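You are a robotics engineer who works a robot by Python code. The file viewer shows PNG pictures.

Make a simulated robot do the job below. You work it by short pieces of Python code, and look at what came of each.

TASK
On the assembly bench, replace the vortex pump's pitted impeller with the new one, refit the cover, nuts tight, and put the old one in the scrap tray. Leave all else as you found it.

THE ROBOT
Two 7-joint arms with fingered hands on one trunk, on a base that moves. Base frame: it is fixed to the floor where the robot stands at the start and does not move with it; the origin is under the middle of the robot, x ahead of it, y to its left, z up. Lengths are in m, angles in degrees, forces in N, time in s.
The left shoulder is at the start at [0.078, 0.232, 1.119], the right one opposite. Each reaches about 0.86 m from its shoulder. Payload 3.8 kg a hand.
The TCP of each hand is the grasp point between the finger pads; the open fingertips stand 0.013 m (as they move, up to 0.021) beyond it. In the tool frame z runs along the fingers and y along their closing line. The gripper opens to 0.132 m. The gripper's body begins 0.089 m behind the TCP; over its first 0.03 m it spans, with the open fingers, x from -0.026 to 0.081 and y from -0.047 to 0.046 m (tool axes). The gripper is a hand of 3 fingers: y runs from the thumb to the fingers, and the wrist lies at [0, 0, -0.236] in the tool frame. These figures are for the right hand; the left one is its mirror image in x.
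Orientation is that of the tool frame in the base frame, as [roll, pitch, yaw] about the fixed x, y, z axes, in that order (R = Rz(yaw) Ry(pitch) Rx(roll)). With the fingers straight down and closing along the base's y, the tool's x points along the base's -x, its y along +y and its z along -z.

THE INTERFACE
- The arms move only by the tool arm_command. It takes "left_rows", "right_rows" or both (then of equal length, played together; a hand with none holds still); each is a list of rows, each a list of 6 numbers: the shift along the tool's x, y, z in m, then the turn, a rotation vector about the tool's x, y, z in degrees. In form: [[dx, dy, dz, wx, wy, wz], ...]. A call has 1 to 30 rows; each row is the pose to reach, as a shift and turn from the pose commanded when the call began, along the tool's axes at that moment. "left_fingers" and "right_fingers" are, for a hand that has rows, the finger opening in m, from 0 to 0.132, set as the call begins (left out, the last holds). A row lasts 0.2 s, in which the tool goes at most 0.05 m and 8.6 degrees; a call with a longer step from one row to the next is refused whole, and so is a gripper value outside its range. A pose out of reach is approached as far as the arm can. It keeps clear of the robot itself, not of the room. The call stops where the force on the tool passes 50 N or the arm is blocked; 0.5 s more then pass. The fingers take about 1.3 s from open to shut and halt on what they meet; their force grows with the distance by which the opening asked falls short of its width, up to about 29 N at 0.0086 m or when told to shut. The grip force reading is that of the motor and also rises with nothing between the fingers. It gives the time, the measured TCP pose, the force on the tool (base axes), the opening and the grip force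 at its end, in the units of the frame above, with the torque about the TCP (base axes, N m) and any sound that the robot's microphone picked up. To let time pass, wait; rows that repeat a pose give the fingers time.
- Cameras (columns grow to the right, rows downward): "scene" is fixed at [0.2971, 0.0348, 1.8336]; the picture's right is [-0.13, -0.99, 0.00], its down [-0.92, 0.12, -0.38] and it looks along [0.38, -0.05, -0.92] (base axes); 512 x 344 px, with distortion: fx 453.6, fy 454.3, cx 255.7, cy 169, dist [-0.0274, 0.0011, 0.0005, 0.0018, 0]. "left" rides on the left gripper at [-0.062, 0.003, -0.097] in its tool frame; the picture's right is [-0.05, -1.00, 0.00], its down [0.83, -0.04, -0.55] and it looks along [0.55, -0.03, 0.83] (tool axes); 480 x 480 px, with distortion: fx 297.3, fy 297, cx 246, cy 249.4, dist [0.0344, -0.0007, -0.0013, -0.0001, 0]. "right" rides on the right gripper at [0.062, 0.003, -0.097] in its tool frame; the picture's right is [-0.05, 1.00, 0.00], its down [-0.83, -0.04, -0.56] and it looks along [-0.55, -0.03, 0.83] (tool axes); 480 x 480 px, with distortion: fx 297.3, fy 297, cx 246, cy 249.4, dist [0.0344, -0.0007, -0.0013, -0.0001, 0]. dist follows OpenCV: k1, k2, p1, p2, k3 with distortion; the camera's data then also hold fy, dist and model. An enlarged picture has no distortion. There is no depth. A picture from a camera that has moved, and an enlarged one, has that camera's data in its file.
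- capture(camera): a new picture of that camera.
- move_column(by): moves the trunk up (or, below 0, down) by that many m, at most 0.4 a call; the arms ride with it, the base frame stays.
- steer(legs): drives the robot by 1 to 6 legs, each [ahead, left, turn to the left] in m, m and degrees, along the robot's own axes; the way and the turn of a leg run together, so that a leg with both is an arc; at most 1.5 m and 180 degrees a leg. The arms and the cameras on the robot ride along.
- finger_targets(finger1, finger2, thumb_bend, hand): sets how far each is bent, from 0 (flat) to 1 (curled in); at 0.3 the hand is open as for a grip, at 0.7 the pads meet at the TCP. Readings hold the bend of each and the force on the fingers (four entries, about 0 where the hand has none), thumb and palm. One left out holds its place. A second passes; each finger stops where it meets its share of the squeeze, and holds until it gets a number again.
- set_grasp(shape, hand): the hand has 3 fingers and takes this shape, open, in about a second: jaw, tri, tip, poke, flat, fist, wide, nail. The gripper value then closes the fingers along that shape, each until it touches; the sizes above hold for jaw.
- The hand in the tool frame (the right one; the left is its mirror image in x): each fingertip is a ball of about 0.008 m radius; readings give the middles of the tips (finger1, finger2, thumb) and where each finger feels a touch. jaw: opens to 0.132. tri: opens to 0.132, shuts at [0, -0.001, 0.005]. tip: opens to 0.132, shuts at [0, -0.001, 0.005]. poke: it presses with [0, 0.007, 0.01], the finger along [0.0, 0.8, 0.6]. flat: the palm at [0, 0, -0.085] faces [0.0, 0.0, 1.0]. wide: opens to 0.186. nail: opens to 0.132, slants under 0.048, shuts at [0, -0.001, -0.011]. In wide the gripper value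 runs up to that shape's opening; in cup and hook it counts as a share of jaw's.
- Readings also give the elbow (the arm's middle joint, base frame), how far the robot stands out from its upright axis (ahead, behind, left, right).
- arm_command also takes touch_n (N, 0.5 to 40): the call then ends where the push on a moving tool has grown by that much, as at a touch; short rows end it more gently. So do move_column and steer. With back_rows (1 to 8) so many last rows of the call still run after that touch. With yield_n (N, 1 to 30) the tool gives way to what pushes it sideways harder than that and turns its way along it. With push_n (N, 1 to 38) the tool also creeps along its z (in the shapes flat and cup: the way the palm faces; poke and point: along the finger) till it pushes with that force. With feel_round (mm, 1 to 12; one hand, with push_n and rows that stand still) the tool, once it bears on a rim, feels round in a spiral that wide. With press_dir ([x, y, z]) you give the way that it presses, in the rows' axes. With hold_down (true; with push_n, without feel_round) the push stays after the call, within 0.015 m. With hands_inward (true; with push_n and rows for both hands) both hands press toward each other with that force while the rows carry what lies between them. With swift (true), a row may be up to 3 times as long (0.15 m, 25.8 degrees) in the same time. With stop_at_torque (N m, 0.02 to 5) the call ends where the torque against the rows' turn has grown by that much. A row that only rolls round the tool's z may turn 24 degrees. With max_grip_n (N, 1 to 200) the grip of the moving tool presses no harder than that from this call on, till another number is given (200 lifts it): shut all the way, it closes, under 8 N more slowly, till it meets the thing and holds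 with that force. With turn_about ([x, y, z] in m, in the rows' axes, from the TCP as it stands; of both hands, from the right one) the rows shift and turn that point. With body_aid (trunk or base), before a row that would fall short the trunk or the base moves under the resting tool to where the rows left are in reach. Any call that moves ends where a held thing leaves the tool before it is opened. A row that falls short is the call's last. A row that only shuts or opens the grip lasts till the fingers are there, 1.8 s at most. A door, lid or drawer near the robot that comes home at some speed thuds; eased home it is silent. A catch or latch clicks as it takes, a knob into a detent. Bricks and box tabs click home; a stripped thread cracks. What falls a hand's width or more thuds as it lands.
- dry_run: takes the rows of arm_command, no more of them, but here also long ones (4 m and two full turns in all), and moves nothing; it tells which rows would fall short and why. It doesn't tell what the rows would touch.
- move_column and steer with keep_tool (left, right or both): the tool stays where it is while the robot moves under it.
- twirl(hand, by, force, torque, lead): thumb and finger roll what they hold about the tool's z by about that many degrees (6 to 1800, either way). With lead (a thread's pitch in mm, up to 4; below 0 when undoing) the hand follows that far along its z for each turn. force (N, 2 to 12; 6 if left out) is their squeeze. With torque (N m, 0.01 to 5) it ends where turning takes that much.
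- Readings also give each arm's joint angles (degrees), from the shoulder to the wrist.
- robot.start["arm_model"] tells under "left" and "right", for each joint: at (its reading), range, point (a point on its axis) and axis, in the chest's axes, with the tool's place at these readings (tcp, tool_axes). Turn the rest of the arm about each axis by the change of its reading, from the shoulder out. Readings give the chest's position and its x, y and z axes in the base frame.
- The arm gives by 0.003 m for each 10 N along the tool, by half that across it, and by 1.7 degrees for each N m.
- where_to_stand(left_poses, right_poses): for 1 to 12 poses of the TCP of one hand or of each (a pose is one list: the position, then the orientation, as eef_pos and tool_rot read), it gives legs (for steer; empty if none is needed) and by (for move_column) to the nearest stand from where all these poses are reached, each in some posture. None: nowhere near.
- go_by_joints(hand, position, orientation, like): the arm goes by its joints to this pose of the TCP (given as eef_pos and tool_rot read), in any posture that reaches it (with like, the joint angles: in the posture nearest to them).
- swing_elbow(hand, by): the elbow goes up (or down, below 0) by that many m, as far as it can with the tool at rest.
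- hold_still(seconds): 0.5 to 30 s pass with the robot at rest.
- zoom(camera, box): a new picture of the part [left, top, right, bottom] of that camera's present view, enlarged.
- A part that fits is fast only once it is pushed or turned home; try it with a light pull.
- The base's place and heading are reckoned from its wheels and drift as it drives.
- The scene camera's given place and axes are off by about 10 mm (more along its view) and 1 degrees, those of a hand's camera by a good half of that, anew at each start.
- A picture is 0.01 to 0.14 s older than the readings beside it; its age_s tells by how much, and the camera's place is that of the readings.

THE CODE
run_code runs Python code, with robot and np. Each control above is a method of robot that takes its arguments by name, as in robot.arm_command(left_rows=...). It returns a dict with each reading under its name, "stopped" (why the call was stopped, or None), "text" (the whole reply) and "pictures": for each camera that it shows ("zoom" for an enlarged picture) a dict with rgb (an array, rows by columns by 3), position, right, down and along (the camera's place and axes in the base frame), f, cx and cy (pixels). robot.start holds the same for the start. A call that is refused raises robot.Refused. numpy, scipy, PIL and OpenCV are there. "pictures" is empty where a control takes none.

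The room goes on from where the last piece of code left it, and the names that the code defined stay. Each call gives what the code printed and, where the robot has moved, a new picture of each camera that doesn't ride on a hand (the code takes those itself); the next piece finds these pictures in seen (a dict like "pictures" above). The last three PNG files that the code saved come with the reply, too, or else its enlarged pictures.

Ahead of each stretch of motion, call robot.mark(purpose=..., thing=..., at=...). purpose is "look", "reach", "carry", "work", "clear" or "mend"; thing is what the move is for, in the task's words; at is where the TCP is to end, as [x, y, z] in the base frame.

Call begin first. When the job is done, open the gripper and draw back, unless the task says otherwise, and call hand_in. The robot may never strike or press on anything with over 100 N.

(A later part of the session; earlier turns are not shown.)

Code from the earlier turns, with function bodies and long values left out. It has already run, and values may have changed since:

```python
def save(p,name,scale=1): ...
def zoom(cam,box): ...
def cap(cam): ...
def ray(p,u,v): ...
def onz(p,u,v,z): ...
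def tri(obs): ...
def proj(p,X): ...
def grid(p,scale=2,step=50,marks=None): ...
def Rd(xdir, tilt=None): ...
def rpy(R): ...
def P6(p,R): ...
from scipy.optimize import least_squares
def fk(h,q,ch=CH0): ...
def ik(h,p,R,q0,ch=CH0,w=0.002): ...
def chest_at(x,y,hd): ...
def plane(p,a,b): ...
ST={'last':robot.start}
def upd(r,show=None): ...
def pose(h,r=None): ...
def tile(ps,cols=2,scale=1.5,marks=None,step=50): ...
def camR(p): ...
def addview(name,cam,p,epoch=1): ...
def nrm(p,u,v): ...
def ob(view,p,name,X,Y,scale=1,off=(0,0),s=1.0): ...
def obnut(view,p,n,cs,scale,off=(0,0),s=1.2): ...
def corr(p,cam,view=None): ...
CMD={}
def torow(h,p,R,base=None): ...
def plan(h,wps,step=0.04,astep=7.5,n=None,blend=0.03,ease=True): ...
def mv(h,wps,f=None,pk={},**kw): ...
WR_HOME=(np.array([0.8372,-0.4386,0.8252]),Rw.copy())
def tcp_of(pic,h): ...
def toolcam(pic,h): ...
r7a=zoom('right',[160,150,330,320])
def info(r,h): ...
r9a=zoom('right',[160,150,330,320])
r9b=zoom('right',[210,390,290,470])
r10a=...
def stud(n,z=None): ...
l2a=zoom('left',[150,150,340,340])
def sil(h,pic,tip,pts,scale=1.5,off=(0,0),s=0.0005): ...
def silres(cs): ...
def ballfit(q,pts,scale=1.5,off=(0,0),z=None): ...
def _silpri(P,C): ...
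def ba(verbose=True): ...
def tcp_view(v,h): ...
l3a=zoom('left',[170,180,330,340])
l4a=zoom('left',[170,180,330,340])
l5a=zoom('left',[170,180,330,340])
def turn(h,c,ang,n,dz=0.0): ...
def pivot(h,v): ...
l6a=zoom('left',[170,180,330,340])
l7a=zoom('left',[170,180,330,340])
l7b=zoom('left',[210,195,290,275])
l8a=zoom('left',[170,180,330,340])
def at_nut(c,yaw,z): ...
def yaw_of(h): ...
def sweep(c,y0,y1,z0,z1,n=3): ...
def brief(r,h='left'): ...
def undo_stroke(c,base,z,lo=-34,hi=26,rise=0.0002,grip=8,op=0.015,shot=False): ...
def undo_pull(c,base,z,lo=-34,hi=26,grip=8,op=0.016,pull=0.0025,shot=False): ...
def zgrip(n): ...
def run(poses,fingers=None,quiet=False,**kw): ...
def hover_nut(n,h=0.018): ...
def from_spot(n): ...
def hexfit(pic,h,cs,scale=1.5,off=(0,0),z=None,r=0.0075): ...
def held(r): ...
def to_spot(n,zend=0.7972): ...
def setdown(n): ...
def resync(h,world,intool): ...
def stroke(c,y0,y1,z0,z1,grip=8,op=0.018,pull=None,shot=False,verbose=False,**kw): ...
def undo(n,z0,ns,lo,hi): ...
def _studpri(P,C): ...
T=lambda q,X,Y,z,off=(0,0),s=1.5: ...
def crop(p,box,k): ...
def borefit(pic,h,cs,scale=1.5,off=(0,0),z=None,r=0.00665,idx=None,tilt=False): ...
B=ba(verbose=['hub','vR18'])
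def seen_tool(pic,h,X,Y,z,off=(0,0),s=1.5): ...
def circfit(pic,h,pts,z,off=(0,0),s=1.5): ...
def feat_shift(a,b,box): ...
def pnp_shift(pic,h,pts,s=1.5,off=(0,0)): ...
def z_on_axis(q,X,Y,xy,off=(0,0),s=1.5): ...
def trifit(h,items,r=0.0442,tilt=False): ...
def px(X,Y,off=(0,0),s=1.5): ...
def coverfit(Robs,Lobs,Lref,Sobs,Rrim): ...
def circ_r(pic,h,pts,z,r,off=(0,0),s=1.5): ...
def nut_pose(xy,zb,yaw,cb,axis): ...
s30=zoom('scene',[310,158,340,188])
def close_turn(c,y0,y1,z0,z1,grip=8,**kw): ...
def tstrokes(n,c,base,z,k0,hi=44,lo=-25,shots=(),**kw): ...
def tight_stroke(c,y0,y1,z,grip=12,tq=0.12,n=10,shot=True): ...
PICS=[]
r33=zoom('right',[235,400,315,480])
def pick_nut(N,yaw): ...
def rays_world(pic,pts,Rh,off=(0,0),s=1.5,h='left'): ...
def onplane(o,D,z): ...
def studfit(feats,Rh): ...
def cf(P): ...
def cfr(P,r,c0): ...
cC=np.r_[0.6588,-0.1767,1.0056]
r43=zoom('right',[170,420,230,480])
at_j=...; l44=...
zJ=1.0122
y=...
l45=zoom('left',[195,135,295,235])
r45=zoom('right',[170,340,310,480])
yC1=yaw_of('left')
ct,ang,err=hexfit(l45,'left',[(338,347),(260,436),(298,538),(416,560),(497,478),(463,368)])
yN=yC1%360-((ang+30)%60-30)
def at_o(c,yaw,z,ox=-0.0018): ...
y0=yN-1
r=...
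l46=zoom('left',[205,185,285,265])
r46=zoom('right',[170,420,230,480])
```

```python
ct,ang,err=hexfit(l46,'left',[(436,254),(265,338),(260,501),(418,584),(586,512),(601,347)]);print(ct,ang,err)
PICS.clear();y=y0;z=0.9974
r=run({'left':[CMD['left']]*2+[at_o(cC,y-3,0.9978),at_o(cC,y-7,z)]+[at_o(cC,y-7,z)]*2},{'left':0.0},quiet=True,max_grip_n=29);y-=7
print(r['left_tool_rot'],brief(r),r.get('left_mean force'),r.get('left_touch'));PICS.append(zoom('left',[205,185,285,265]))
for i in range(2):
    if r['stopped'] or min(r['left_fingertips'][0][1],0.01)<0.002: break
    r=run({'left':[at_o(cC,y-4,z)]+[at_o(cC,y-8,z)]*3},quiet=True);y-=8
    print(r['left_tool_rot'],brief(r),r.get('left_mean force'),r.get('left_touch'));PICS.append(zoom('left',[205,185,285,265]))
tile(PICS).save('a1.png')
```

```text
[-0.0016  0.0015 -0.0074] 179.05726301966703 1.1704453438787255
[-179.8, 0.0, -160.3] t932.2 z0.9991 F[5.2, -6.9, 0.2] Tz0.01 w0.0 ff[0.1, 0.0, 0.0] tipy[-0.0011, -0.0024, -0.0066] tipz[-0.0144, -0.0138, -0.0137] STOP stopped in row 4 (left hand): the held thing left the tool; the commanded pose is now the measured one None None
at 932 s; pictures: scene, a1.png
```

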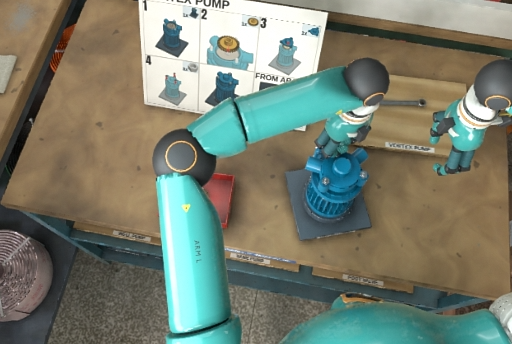

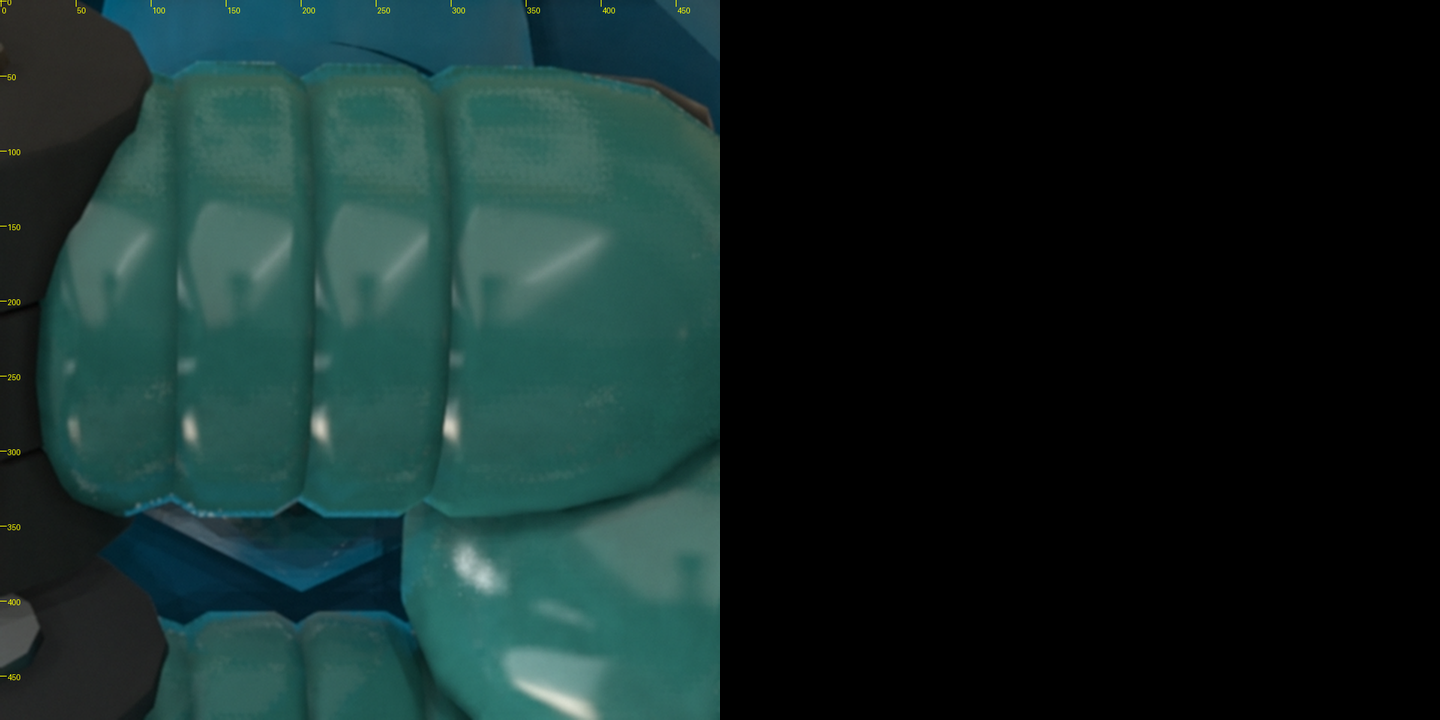

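```python
robot.mark(purpose='clear',thing='cover nut',at=[float(cC[0]),float(cC[1]),1.008])
CMD['left']=at_o(cC,199.7,0.9985)
p,R=CMD['left']
r=run({'left':[(p,R)]*3+[(p+[0,0,0.003],R),(p+[0,0,0.009],R)]},{'left':0.018},quiet=True);print(brief(r))
l47=zoom('left',[205,175,285,255]);yC2=yaw_of('left')
tile([l47,l2a,l3a,l4a,l5a,l6a,l7a,l7b,l8a],cols=3,scale=1.0).save('a1.png')
for nm in ['L2','L3','L4','L5','L6','L7','L8']:
    q=globals()[nm];pp,RR=tcp_of(q,'left');print(nm,pp,np.round(rpy(RR),1))
```

```text
t936.6 z1.0065 F[-0.3, -0.9, 0.0] Tz-0.02 w0.019 ff[0.0, 0.0, 0.1] tipy[0.0168, 0.0164, -0.0183] tipz[-0.0114, -0.01, -0.0115]
L2 [ 0.6597 -0.1794  1.0267] [ 180.     0.3 -178.1]
L3 [ 0.6577 -0.1779  0.9972] [-180.     0.2 -178.1]
L4 [ 0.6578 -0.1781  0.997 ] [-179.9    0.3 -178.2]
L5 [ 0.6595 -0.1778  0.9972] [ 180.     0.3 -178. ]
L6 [ 0.661  -0.1839  0.9997] [-179.6    0.2 -158.3]
L7 [ 0.6588 -0.1794  0.9966] [-179.8   -0.  -178.1]
L8 [ 0.6598 -0.178   0.9982] [-179.8    0.1 -147.9]
at 937 s; pictures: scene, a1.png
```

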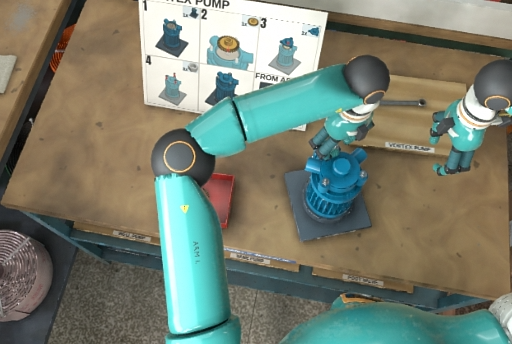

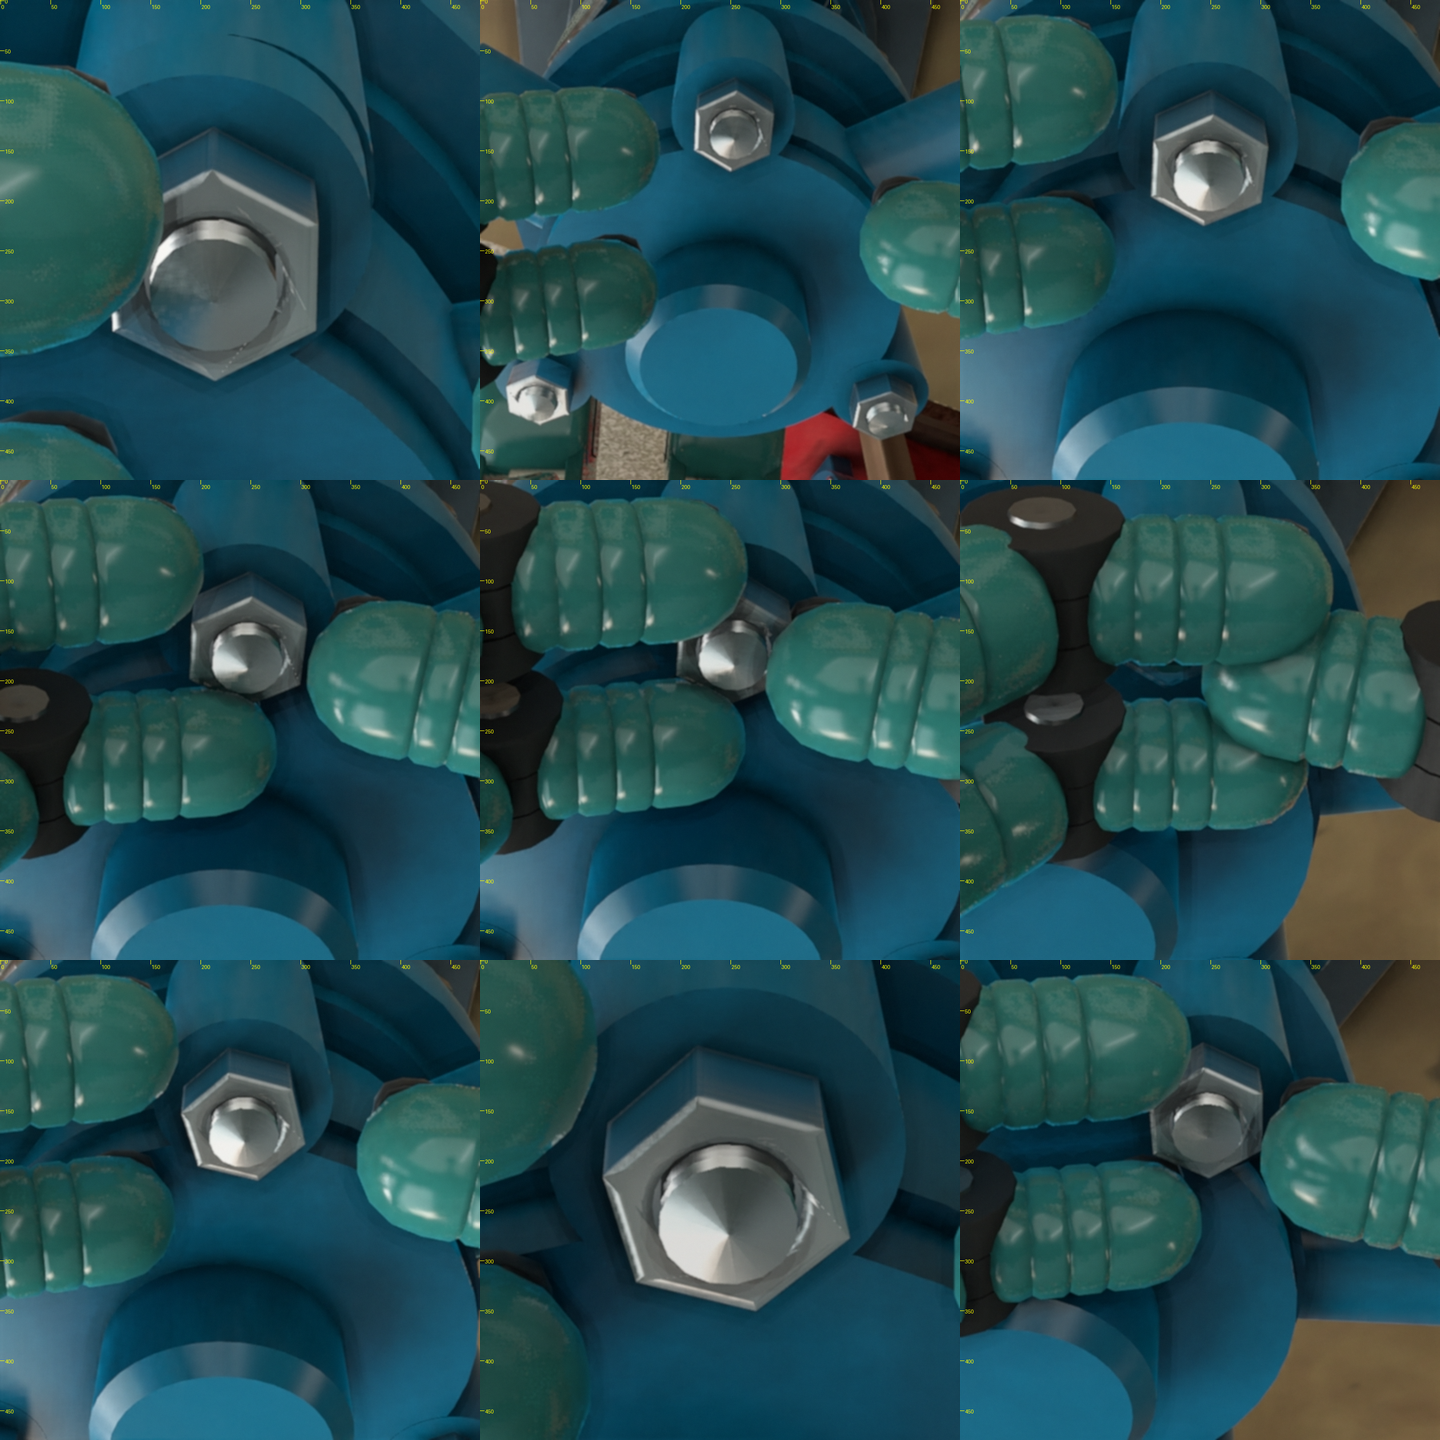

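```python
l47b=zoom('left',[210,195,270,255]);r47=zoom('right',[170,420,230,480])
tile([l47b,r47,l46,r46]).save('a1.png');print(yC2,ST['last']['left_tool_rot'],ST['last']['left_eef_pos'],CMD['left'][0])
```

```text
-160.3 [-179.9, 0.0, -160.3] [0.6606, -0.1803, 1.0065] [ 0.6575 -0.1784  1.0075]
at 937 s; pictures: a1.png
```

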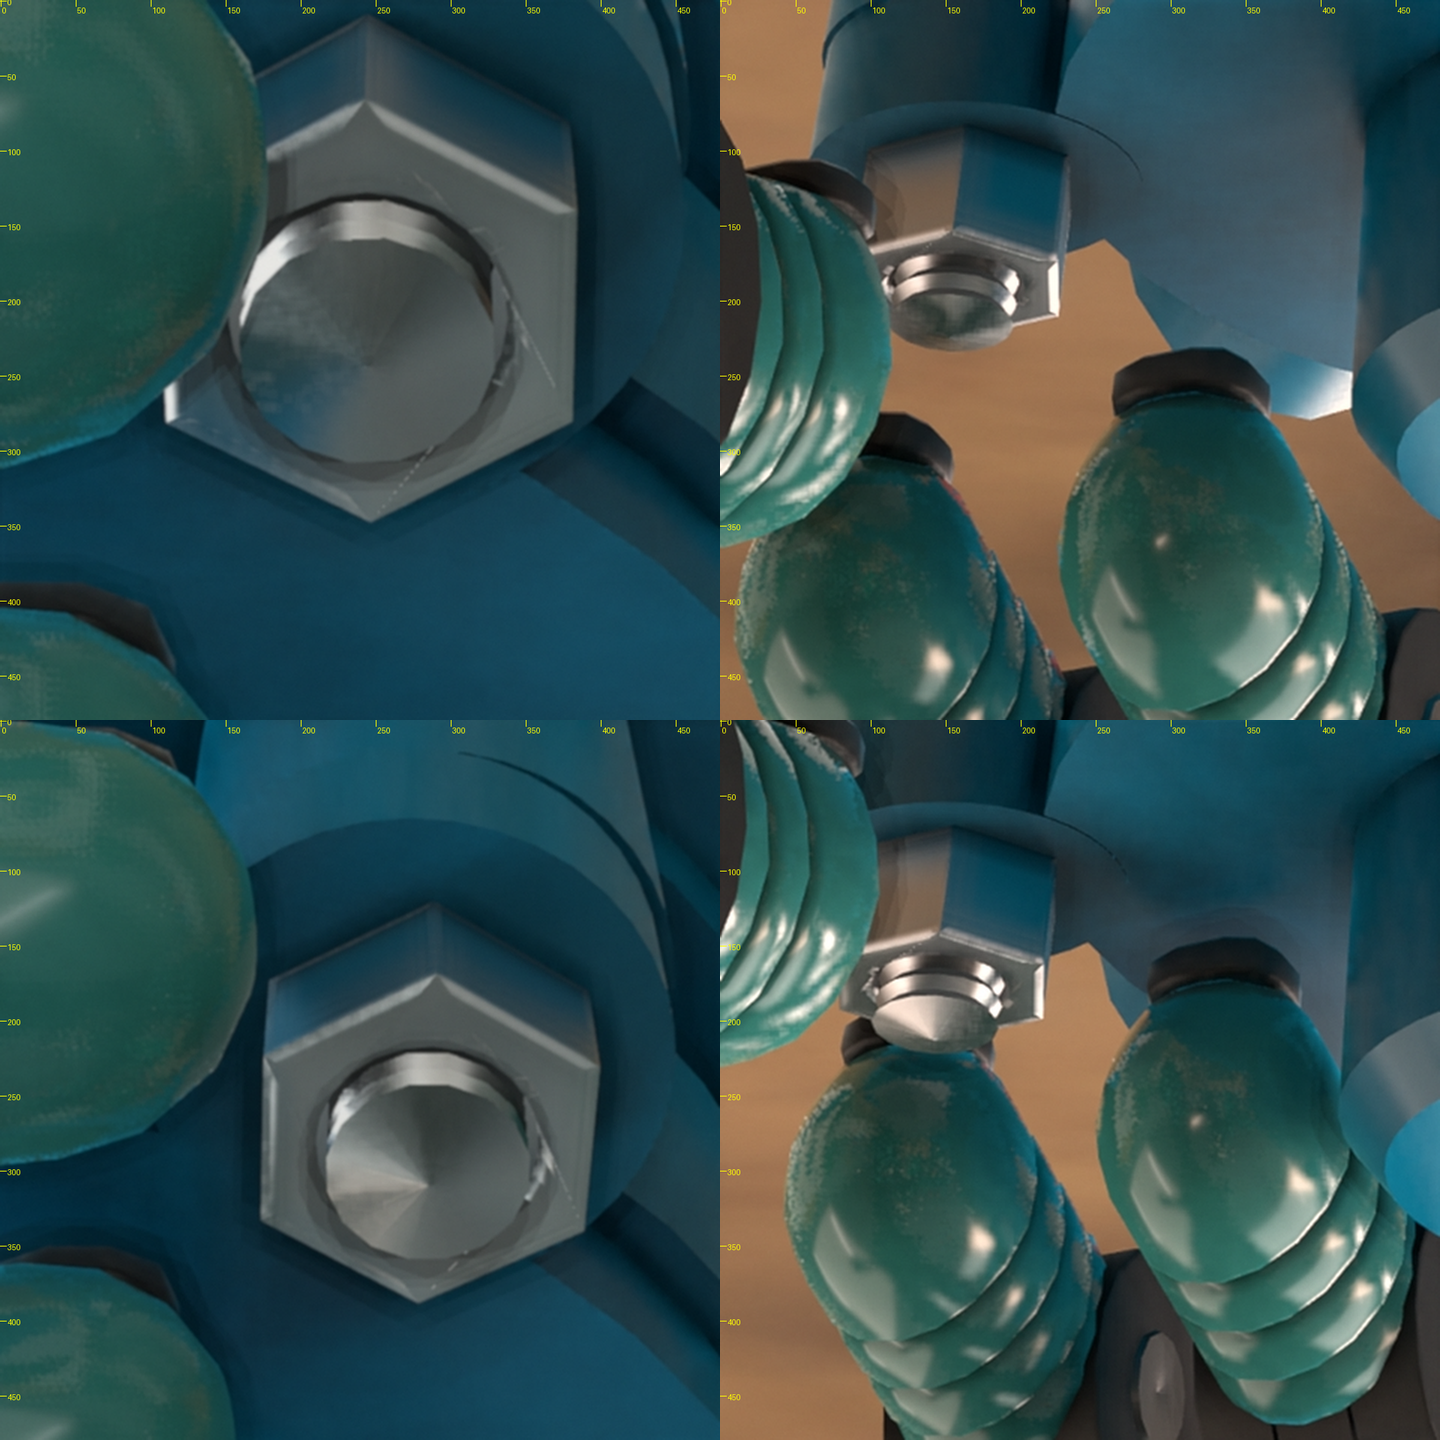

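```python
def hexfit_n(pic,cs,idx,off=(0,0),scale=1.5,h='left',r=0.0075):
    """corners given anticlockwise in the picture from the top one; idx = their numbers"""
    q=toolcam(pic,h);uv=np.array([((X-off[0])/scale-.5,(Y-off[1])/scale-.5) for X,Y in cs]);idx=np.array(idx)
    best=None
    for sg in(1,-1):
        def f(x):
            a=x[3]+sg*idx*np.pi/3
            return (proj(q,np.c_[x[0]+r*np.cos(a),x[1]+r*np.sin(a),np.full(len(idx),x[2])])-uv).ravel()
        s=least_squares(f,[0,0,-0.005,np.pi],x_scale=[1e-3,1e-3,1e-3,0.1])
        if best is None or s.cost<best.cost: best=s
    return best.x[:3],(np.degrees(best.x[3])+30)%60-30,np.abs(best.fun).max()
ct,ang,err=hexfit_n(l47b,[(366,100),(164,421),(371,522),(574,421),(578,210)],[0,2,3,4,5]);print(ct,ang,err,'nut yaw',yC2%360-ang)
print(hexfit_n(l46,[(436,254),(265,338),(260,501),(418,584),(586,512),(601,347)],range(6)),y0)
for p_ in(r46,r47,r43,r33): print(p_['position'],p_['along'])
print(ST['last']['chest position'],ST['last']['robot x, y, heading'])
s47=zoom('scene',[270,130,390,250]);tile([s47,s30]).save('a1.png')
```

```text
[-0.0014  0.0059  0.0005] -2.998548211481591 1.065123096605518 nut yaw 202.69854821148158
(array([-0.0016,  0.0015, -0.0074]), np.float64(-0.9427369853540597), np.float64(1.170445348200218)) 200.6903811087648
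[ 0.6045 -0.4269  1.1253] [ 0.0271  0.5578 -0.8296]
[ 0.6046 -0.4271  1.1251] [ 0.0268  0.5578 -0.8295]
[ 0.6045 -0.4271  1.1252] [ 0.0272  0.558  -0.8294]
[ 0.6045 -0.427   1.1253] [ 0.0272  0.5578 -0.8295]
[0.2255, -0.129, 1.1065] [0.1949, -0.1312, -0.2]
at 937 s; pictures: a1.png
```

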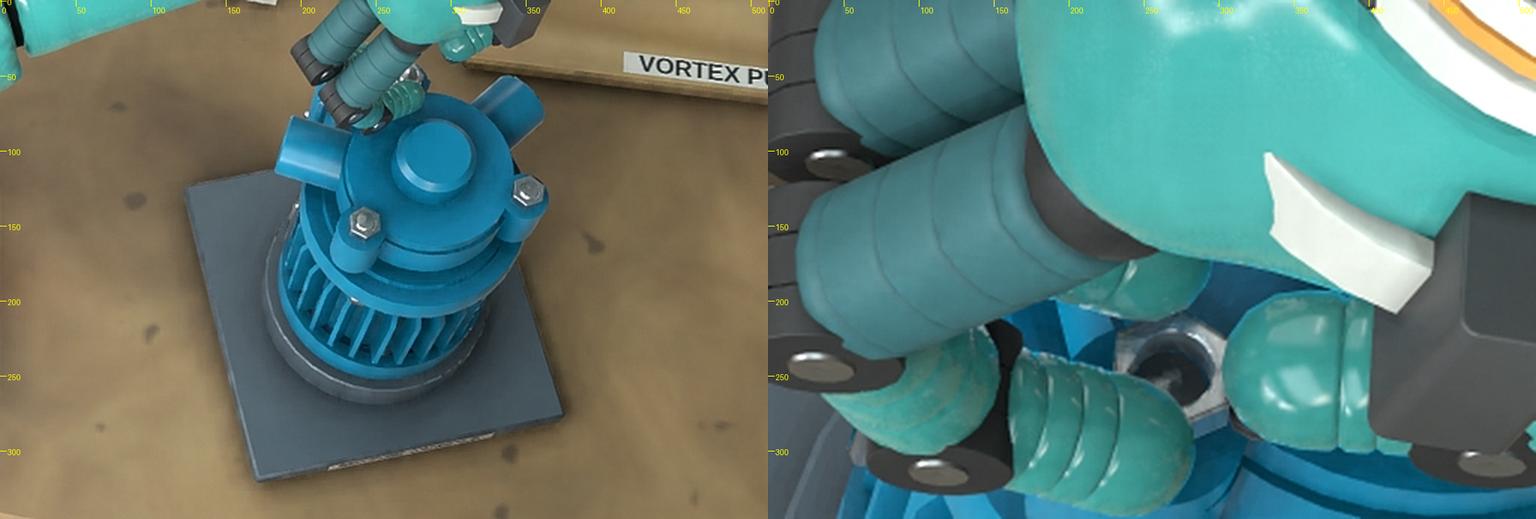

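```python
LP=np.array([0.46,0.04,1.08])
robot.mark(purpose='clear',thing='cover nut',at=LP.tolist())
p=CMD['left'][0]
ps=plan('left',[(np.r_[p[:2]+[0,0.005],1.05],Rd(203)),(np.array([0.58,-0.04,1.08]),Rd(250)),(LP,Rd(305))],step=0.04,astep=8)
d=robot.dry_run(left_rows=[torow('left',*x) for x in ps])['text'];print(len(ps),d[:300])
if d.startswith('every row'):
    r=run({'left':ps},{'left':0.03})
    L48=cap('left');s48=zoom('scene',[345,70,441,134])
    tile([L48,s48]).save('a1.png')
for k in('ring','w_c1','w_c2','w_t1','w_t2','b_fl','b_fr','b_nl','b_nr'): print(k,B['x'][k])
print(CMD['right'][0],rpy(CMD['right'][1]))
```

```text
15 every row is in reach
left fingertips at the last pose, as now bent (base frame): [[0.441, 0.039, 1.09], [0.455, 0.019, 1.09], [0.477, 0.049, 1.091]]
t 940.2 stop None | p [0.4607 0.0391 1.08  ] rot [-180.0, -0.5, -55.0] F [0.7, -0.2, -0.2] T [0.03, 0.0, 0.01] w 0.0285 g 0.1
ring [ 0.8263 -0.4698  0.821 ]
w_c1 [ 0.8785 -0.33    0.8176]
w_c2 [ 0.8648 -0.3294  0.8177]
w_t1 [ 0.8795 -0.3161  0.8175]
w_t2 [ 0.8653 -0.3155  0.8175]
b_fl [ 0.9558 -0.3244  0.812 ]
b_fr [ 0.8708 -0.6092  0.8121]
b_nl [ 0.7476 -0.2627  0.8119]
b_nr [ 0.6626 -0.5476  0.8121]
[ 0.61  -0.365  1.03 ] [180.   0. -90.]
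at 940 s; pictures: scene, a1.png
```

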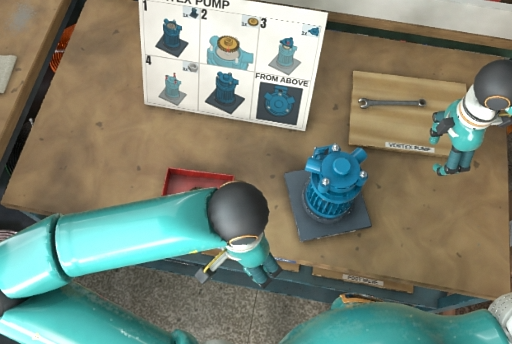

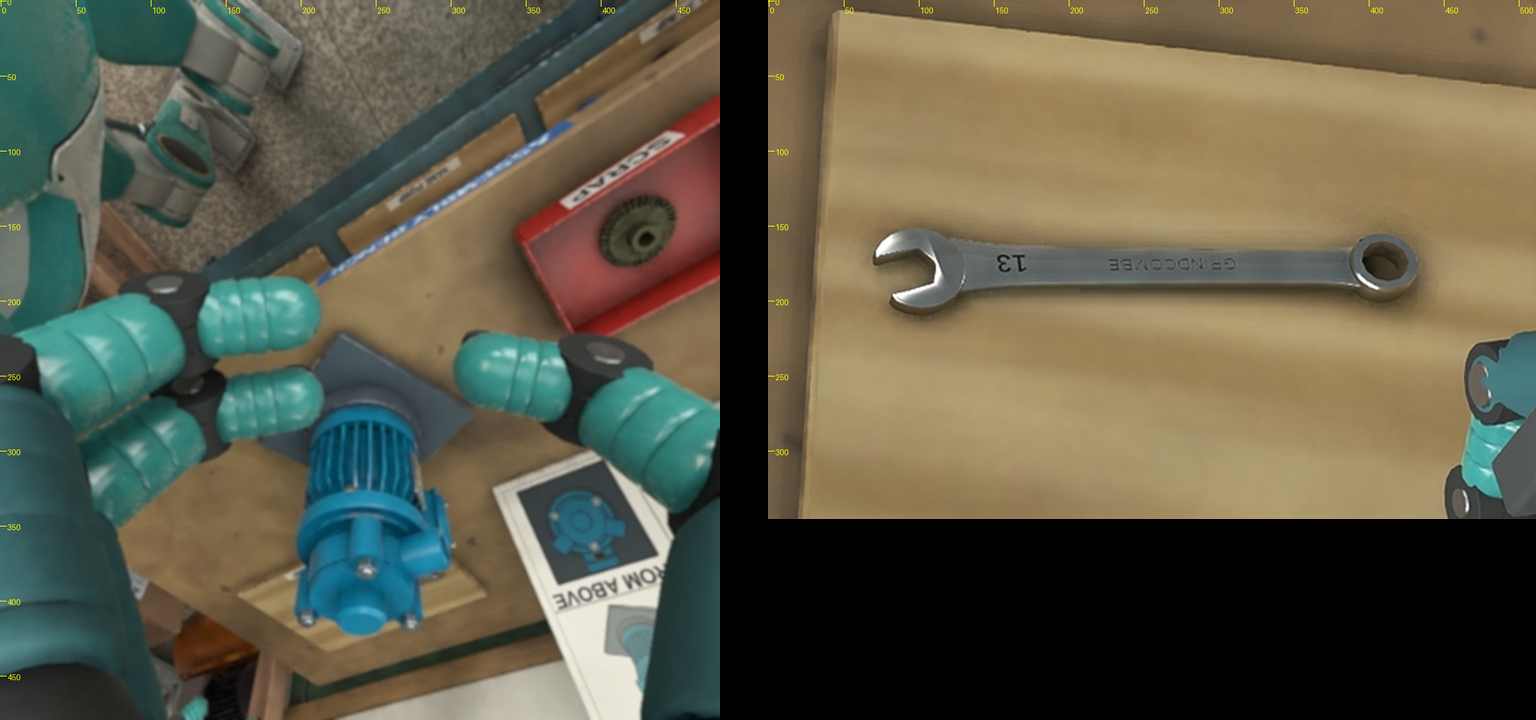

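```python
q=corr(s48,'scene')
def sw(X,Y,z): return onz(q,(X-768)/1.5-.5,Y/1.5-.5,z)
ring=sw(1384,261,0.821);t1=sw(875,253,0.8176);t2=sw(892,296,0.8176);c1=sw(922,248,0.8176);c2=sw(930,283,0.8176)
print('ring',ring,'tips',t1,t2,'corners',c1,c2)
E=[(sw(X,a,0.8178),sw(X,b,0.8178)) for X,a,b in((970,239,290),(1030,245,285),(1150,248,283),(1300,249,282),(1345,247,285))]
for a,b in E: print(np.round((a+b)/2,4),round(np.linalg.norm(a-b),4))
u=((E[3][0]+E[3][1])-(E[1][0]+E[1][1]))[:2];u/=np.linalg.norm(u);print('dir',np.degrees(np.arctan2(u[1],u[0])))
for nm,P in(('t1',t1),('t2',t2),('c1',c1),('c2',c2),('head',sw(918,268,0.8176)),('neck',sw(965,268,0.8176)),('ringedge',sw(1350,262,0.821))): 
    d=(P-ring)[:2];print(nm,round(-d@u,4),round(np.cross(u,d),4))
tile([r7a,r9a,r10a,r9b]).save('a1.png')
```

```text
ring [ 0.8298 -0.4722  0.821 ] tips [ 0.8598 -0.312   0.8176] [ 0.8434 -0.3135  0.8176] corners [ 0.8592 -0.3275  0.8176] [ 0.8462 -0.3268  0.8176]
[ 0.8508 -0.3412  0.8178] 0.0191
[ 0.8476 -0.3603  0.8178] 0.015
[ 0.8415 -0.3986  0.8178] 0.0131
[ 0.834  -0.4465  0.8178] 0.0124
[ 0.8316 -0.4608  0.8178] 0.0143
dir -98.9550666944899
Traceback (most recent call last):
  File "code143", line 9, in <module>
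    d=(P-ring)[:2];print(nm,round(-d@u,4),round(np.cross(u,d),4))
                                          ~~~~~^^^^^^^^^^^^^^^^^
TypeError: type numpy.ndarray doesn't define __round__ method
at 940 s; pictures: none, as the robot has not moved
```

```python
WRING=ring.copy();WU=u.copy();WG=np.r_[ring[:2]-0.081*u,0.8093];WYAW=-99.0
robot.mark(purpose='reach',thing='spanner',at=[float(x) for x in WG])
r=upd(robot.set_grasp(shape='nail',hand='right'))
ps=plan('right',[(np.r_[WG[:2]+[-0.02,0.002],0.91],Rd(WYAW)),(np.r_[WG[:2],0.826],Rd(WYAW))],step=0.04,astep=8)
d=robot.dry_run(right_rows=[torow('right',*x) for x in ps])['text'];print(len(ps),d[:200])
if d.startswith('every row'):
    r=run({'right':ps},{'right':0.026});info(r,'right')
    R49=cap('right');r49a=zoom('right',[186,150,306,270]);r49b=zoom('right',[200,300,290,390]);r49c=zoom('right',[190,0,310,120])
    tile([R49,r49a,r49b,r49c]).save('a1.png')
    print([l for l in r['text'].split('\n') if 'joints allow' in l or 'right_joint' in l])
```

```text
10 every row is in reach
right fingertips at the last pose, as now bent (base frame): [[0.766, -0.392, 0.817], [0.77, -0.368, 0.817], [0.913, -0.403, 0.818]]
t 943.6 stop None | p [ 0.8406 -0.3909  0.8214] rot [-179.9, 0.3, -98.9] F [0.7, -0.2, -0.4] T [0.0, 0.02, 0.01] w 0.0256 g 0.1
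  tips [[0.0116, 0.0192, -0.0112], [-0.0124, 0.0197, -0.0107], [-0.0001, -0.0214, -0.0134]] ff [0.0, 0.0, 0.0, 0.0, 0.0, 0.1] touch None
['right_joint angles: [104.9, 52.8, -86.2, 57.9, -80.5, 78.4, 36.0]', "right joints allow a turn about the tool's z of: [140.0, -200.0]"]
at 944 s; pictures: scene, a1.png
```

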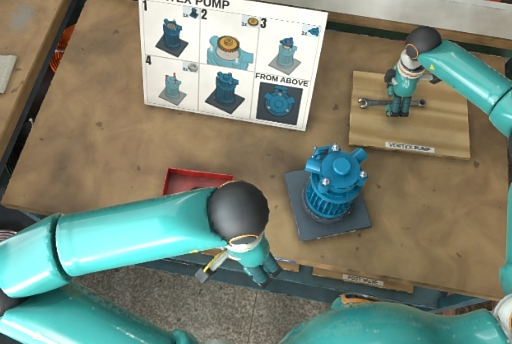

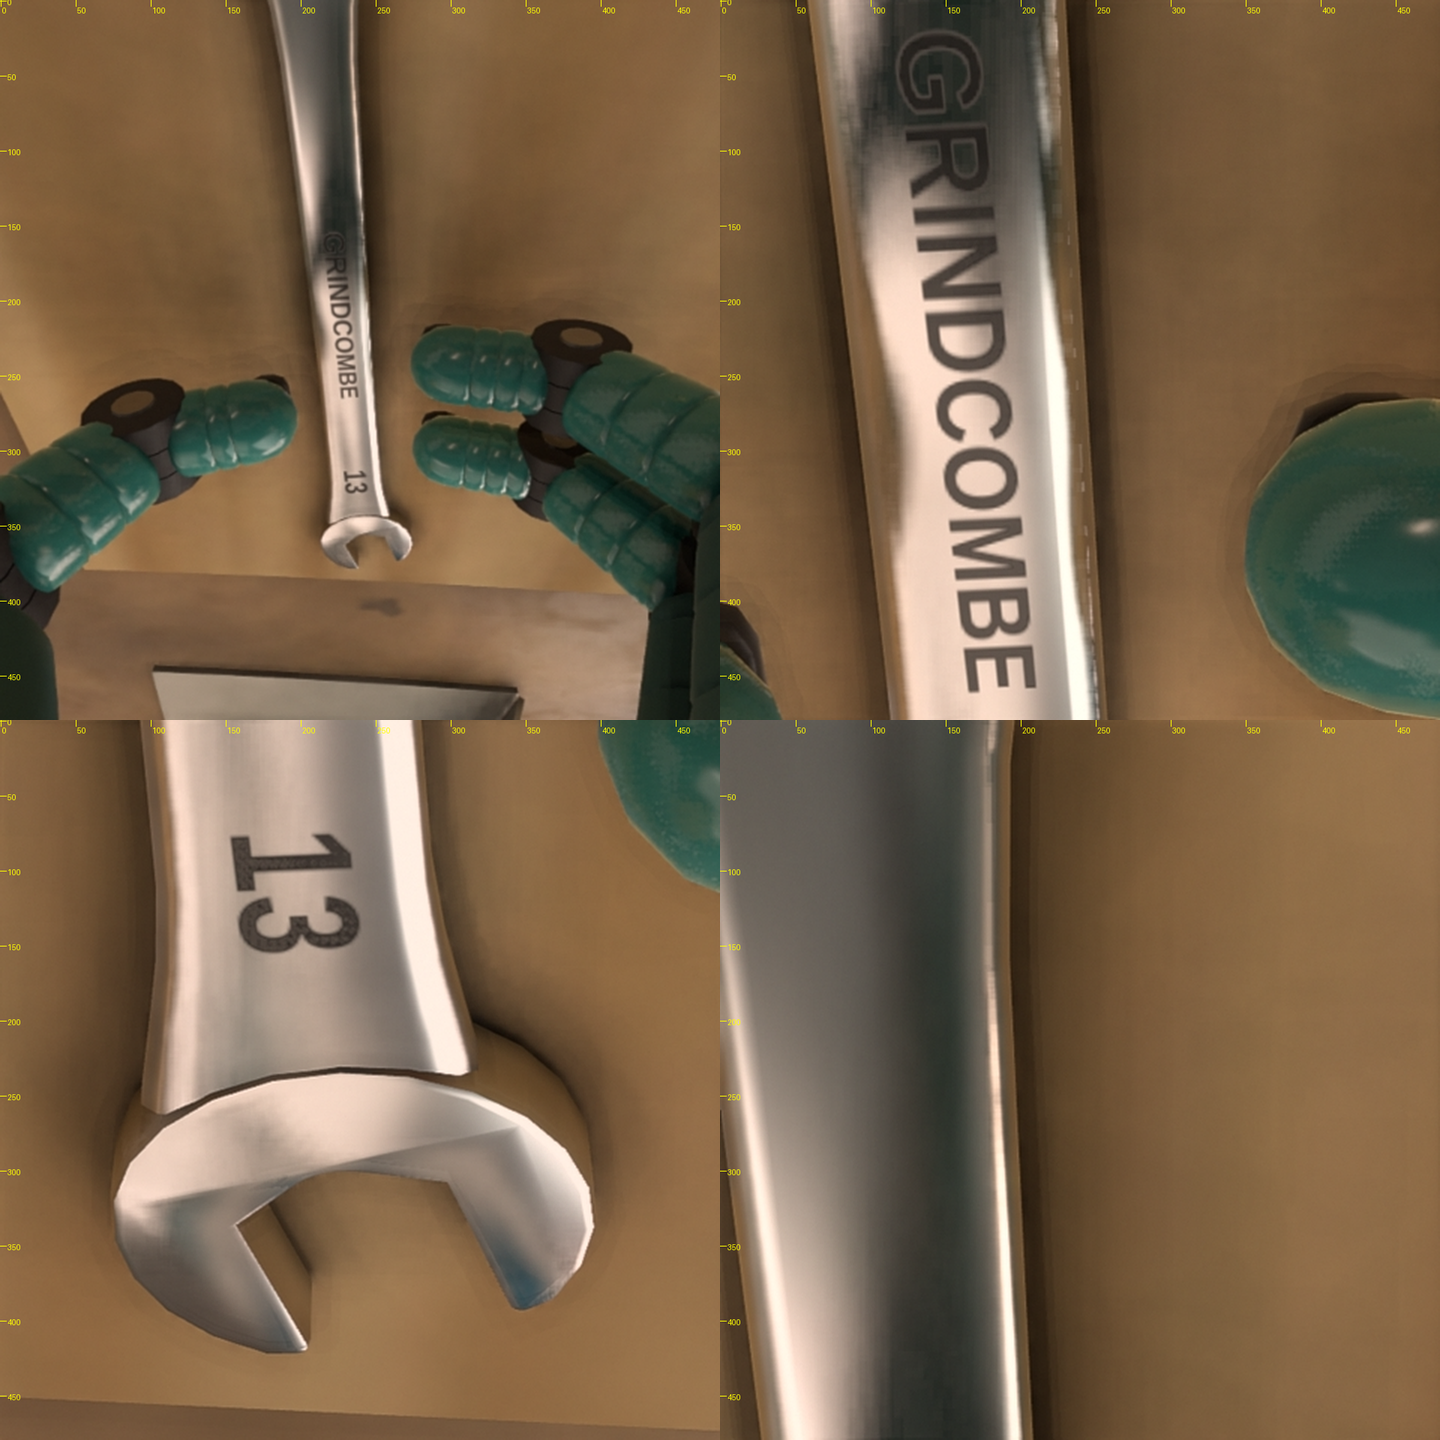

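```python
def st(pic,X,Y,z,off): return seen_tool(pic,'right',X,Y,z,off)
for zt_ in(0.004,0.006):
    print('z',zt_)
    for (a,b) in(((810,5),(1065,5)),((848,360),(1085,360)),((890,715),(1106,715))):
        A_=st(r49a,*a,zt_+0.001,(720,0));B_=st(r49a,*b,zt_+0.001,(720,0));print(' shank',np.round((A_+B_)/2*1e3,1),round(np.linalg.norm(A_-B_)*1e3,1))
    A_=st(r49b,143,740,zt_+0.001,(0,720));B_=st(r49b,413,740,zt_+0.001,(0,720));print(' shank',np.round((A_+B_)/2*1e3,1),round(np.linalg.norm(A_-B_)*1e3,1))
    J=[st(r49b,X,Y,zt_,(0,720)) for X,Y in((234,1225),(307,1350),(449,1183),(516,1307))]
    print(' jaw',np.round(np.array(J)*1e3,1).tolist())
    d1=J[1]-J[0];d2=J[3]-J[2];print(' angles',np.degrees(np.arctan2(d1[1],-d1[0])),np.degrees(np.arctan2(d2[1],-d2[0])),'gap',np.linalg.norm(np.cross(d1/np.linalg.norm(d1),(J[2]+J[3])/2-J[0])))
    for zb in(0.005,0.006,0.007): print('  bottom tip',zb,np.round(st(r49b,312,1275,zt_+zb,(0,720))*1e3,1))
```

```text
z 0.004
 shank [35.  -3.4  5. ] 12.9
 shank [15.1 -3.6  5. ] 13.5
 shank [-10.4  -3.7   5. ] 14.0
 shank [-28.  -4.   5.] 14.3
 jaw [[-67.9, -9.5, 4.0], [-81.3, -5.8, 4.0], [-64.4, 3.9, 4.0], [-77.2, 7.8, 4.0]]
 angles 15.411940494646172 16.885730304964547 gap 0.014037926407064676
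  bottom tip 0.005 [-80.6  -5.6   9. ]
  bottom tip 0.006 [-82.1  -5.7  10. ]
  bottom tip 0.007 [-83.5  -5.8  11. ]
z 0.006
 shank [34.5 -3.6  7. ] 13.2
 shank [14.1 -3.8  7. ] 13.8
 shank [-12.   -3.9   7. ] 14.3
 shank [-29.9  -4.2   7. ] 14.6
 jaw [[-70.7, -9.8, 6.0], [-84.4, -6.1, 6.0], [-67.1, 3.9, 6.0], [-80.2, 7.9, 6.0]]
 angles 15.411940494646181 16.88573030496457 gap 0.014346923843854224
  bottom tip 0.005 [-83.5  -5.8  11. ]
  bottom tip 0.006 [-85.   -5.9  12. ]
  bottom tip 0.007 [-86.5  -6.   13. ]
at 944 s; pictures: none, as the robot has not moved
```

```python
p,R=CMD['right'];CMD['right']=(np.r_[p[:2],0.8216],R)
WG=pivot('right',[0,-0.00365,0]);WYAW=-99.0+0.5
TILT=0.07
def w_pose(xy,z,yaw,t=None):
    return nut_pose(xy,z,yaw,[0,-0.001,-0.002],[0,-(TILT if t is None else t),1])
PICS.clear()
def wpics(): return [zoom('right',[190,205,300,315]),zoom('right',[200,335,290,425])]
r=run({'right':[w_pose(WG,z,WYAW) for z in(0.820,0.8165,0.8145)]},{'right':0.024},quiet=True);print(brief(r,'right'))
r=run({'right':[CMD['right']]*5},quiet=True,push_n=4);print(brief(r,'right'))
r=run({'right':[CMD['right']]*7},{'right':0.0},quiet=True,push_n=4,max_grip_n=7);print(brief(r,'right'),r.get('right_touch'))
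PICS+=wpics();W_DOWN=CMD['right']
tile(PICS).save('a1.png')
```

```text
t944.6 z0.8133 F[-0.2, -0.6, 0.3] Tz-0.02 w0.0241 ff[0.0, 0.1, 0.0] tipy[0.0204, 0.0202, -0.0208] tipz[-0.0107, -0.0094, -0.0114]
t945.8 z0.8099 F[0.8, -0.1, 2.6] Tz-0.06 w0.0248 ff[0.0, 0.1, 3.6] tipy[0.0204, 0.0202, -0.0213] tipz[-0.0107, -0.0094, -0.0126]
t948.2 z0.8096 F[-0.5, 0.9, 3.2] Tz0.06 w0.0086 ff[2.1, 3.2, 5.2] tipy[0.0112, 0.0106, -0.0142] tipz[-0.0106, -0.0111, -0.0131] [[0.0127, 0.0051, -0.0067], [-0.0116, 0.0059, -0.0069], [0.001, -0.009, -0.0079]]
at 948 s; pictures: scene, a1.png
```

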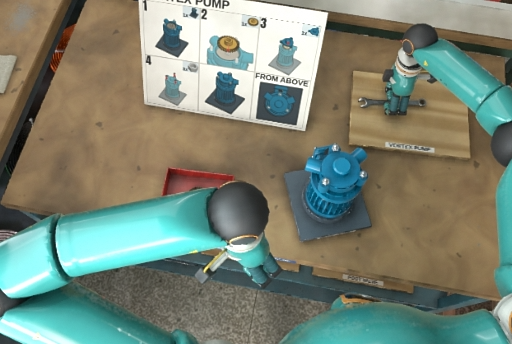

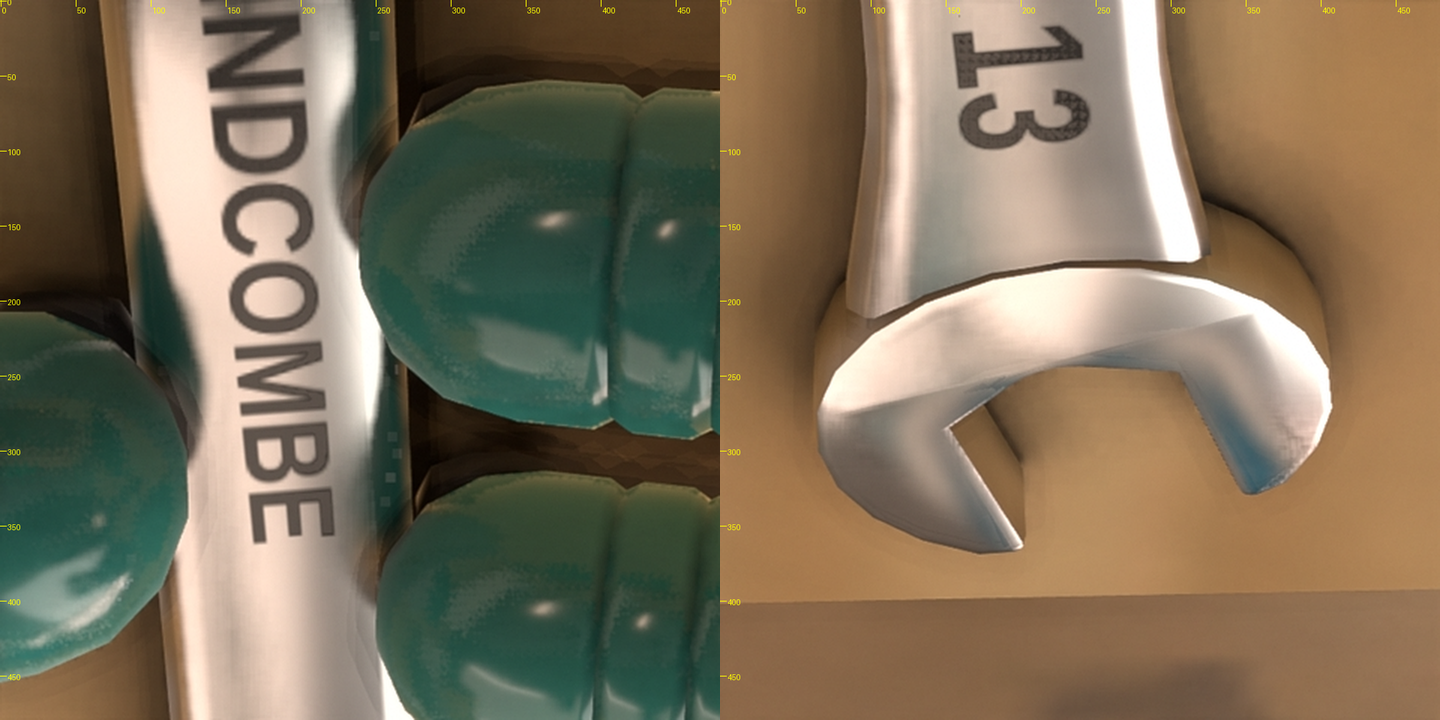

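```python
robot.mark(purpose='carry',thing='spanner',at=[float(WG[0]),float(WG[1]),0.822])
p,R=CMD['right']
r=run({'right':[(p+[0,0,z],R) for z in(0.003,0.007,0.012)]},quiet=True);print(brief(r,'right'),r.get('right_touch'))
PICS+=wpics()
tile(PICS).save('a1.png')
```

```text
t949.3 z0.8208 F[-0.4, 0.3, -1.5] Tz-0.02 w0.0066 ff[2.2, 3.7, 6.4] tipy[0.0095, 0.0093, -0.0142] tipz[-0.0099, -0.0101, -0.0119] [[0.0147, 0.0052, -0.0044], [-0.013, 0.0047, -0.0035], [-0.0017, -0.0077, -0.0061]]
at 949 s; pictures: scene, a1.png
```

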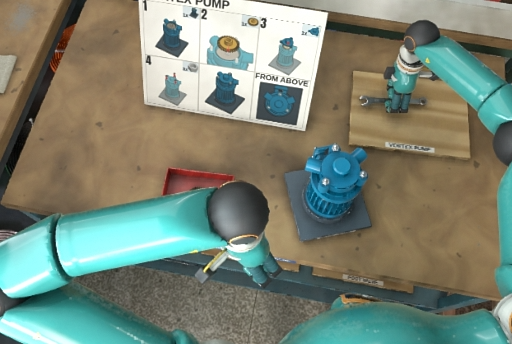

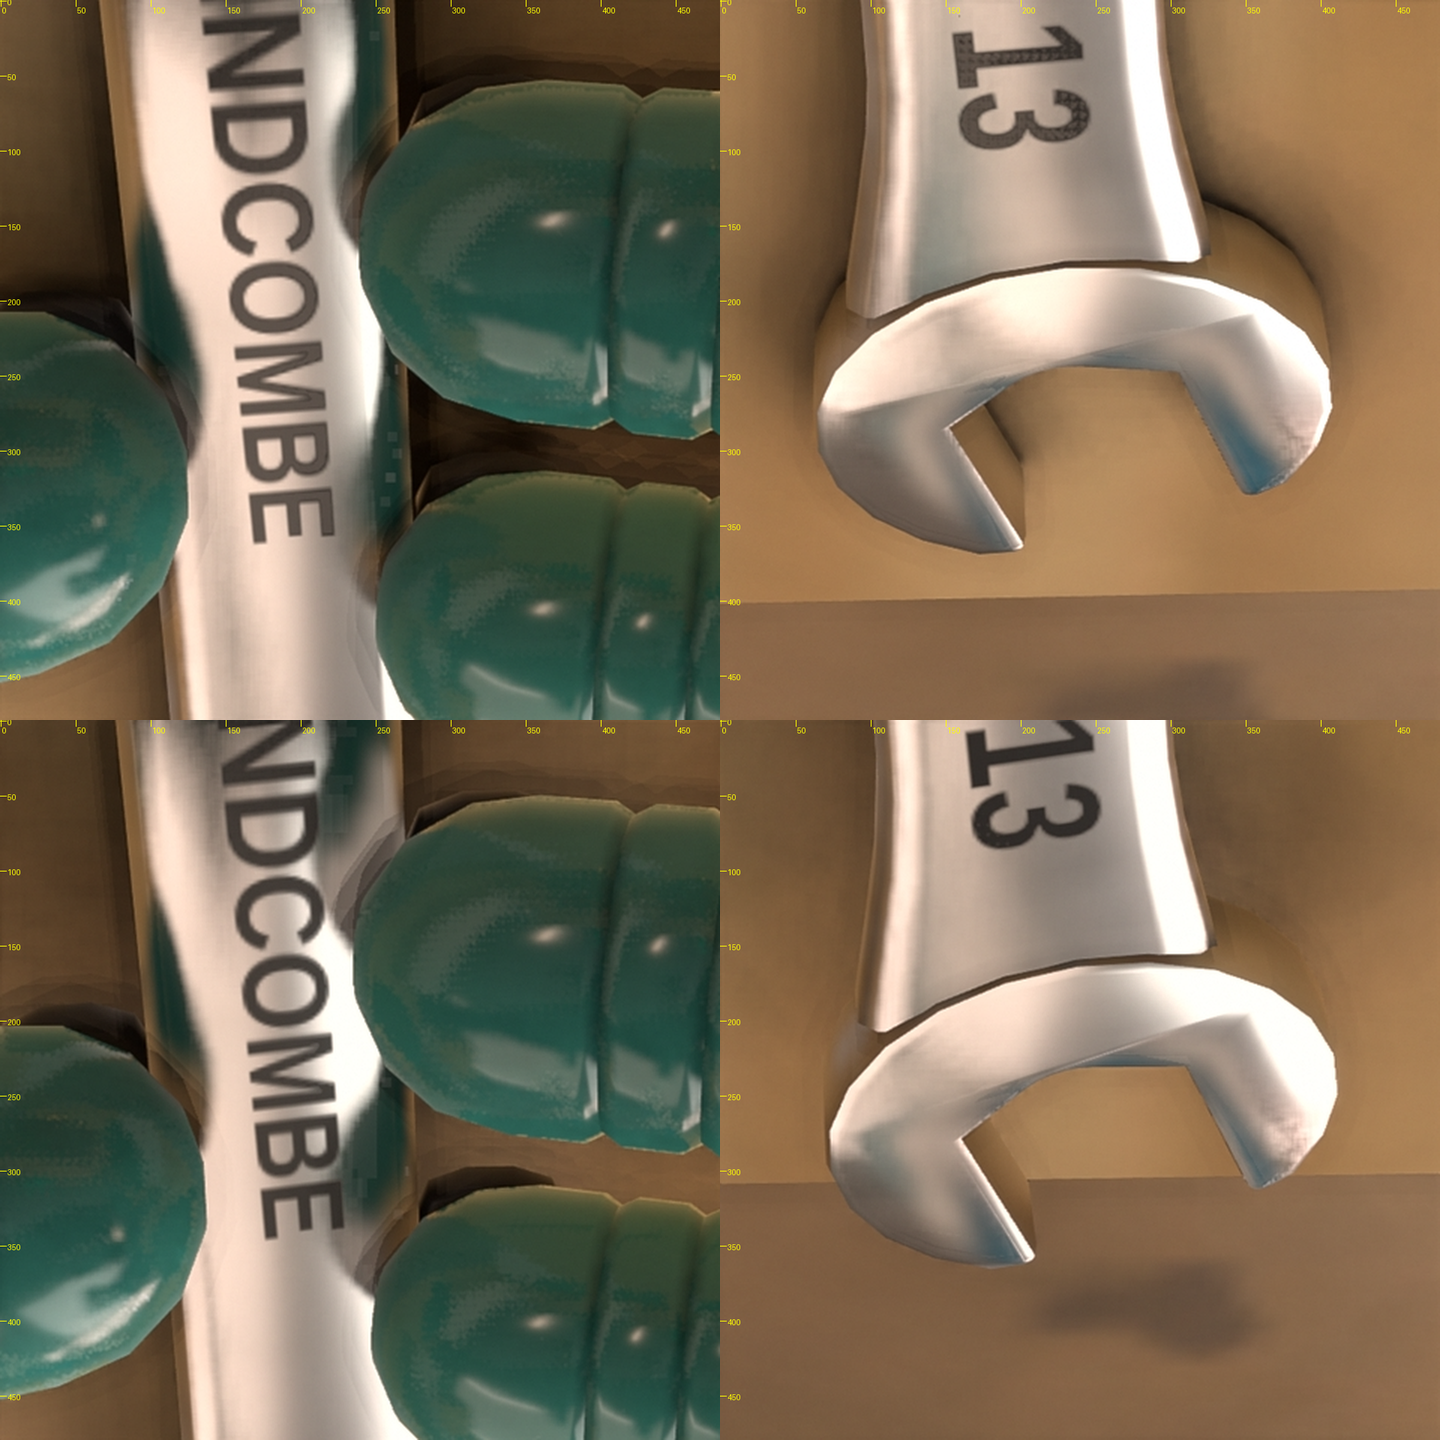

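```python
p,R=CMD['right']
r=run({'right':[(p+[0,0,z*0.001],R) for z in range(1,9)]},quiet=True,max_grip_n=12);print(brief(r,'right'),r.get('right_touch'))
PICS+=wpics()
tile(PICS[2:]).save('a1.png')
```

```text
t951.1 z0.8286 F[0.1, 0.9, 0.3] Tz-0.02 w0.0048 ff[5.1, 5.9, 12.4] tipy[0.0095, 0.0093, -0.0142] tipz[-0.0099, -0.0101, -0.0119] [[0.0131, 0.0052, -0.0033], [-0.0126, 0.0039, -0.0035], [-0.0013, -0.0086, -0.0055]]
at 951 s; pictures: scene, a1.png
```

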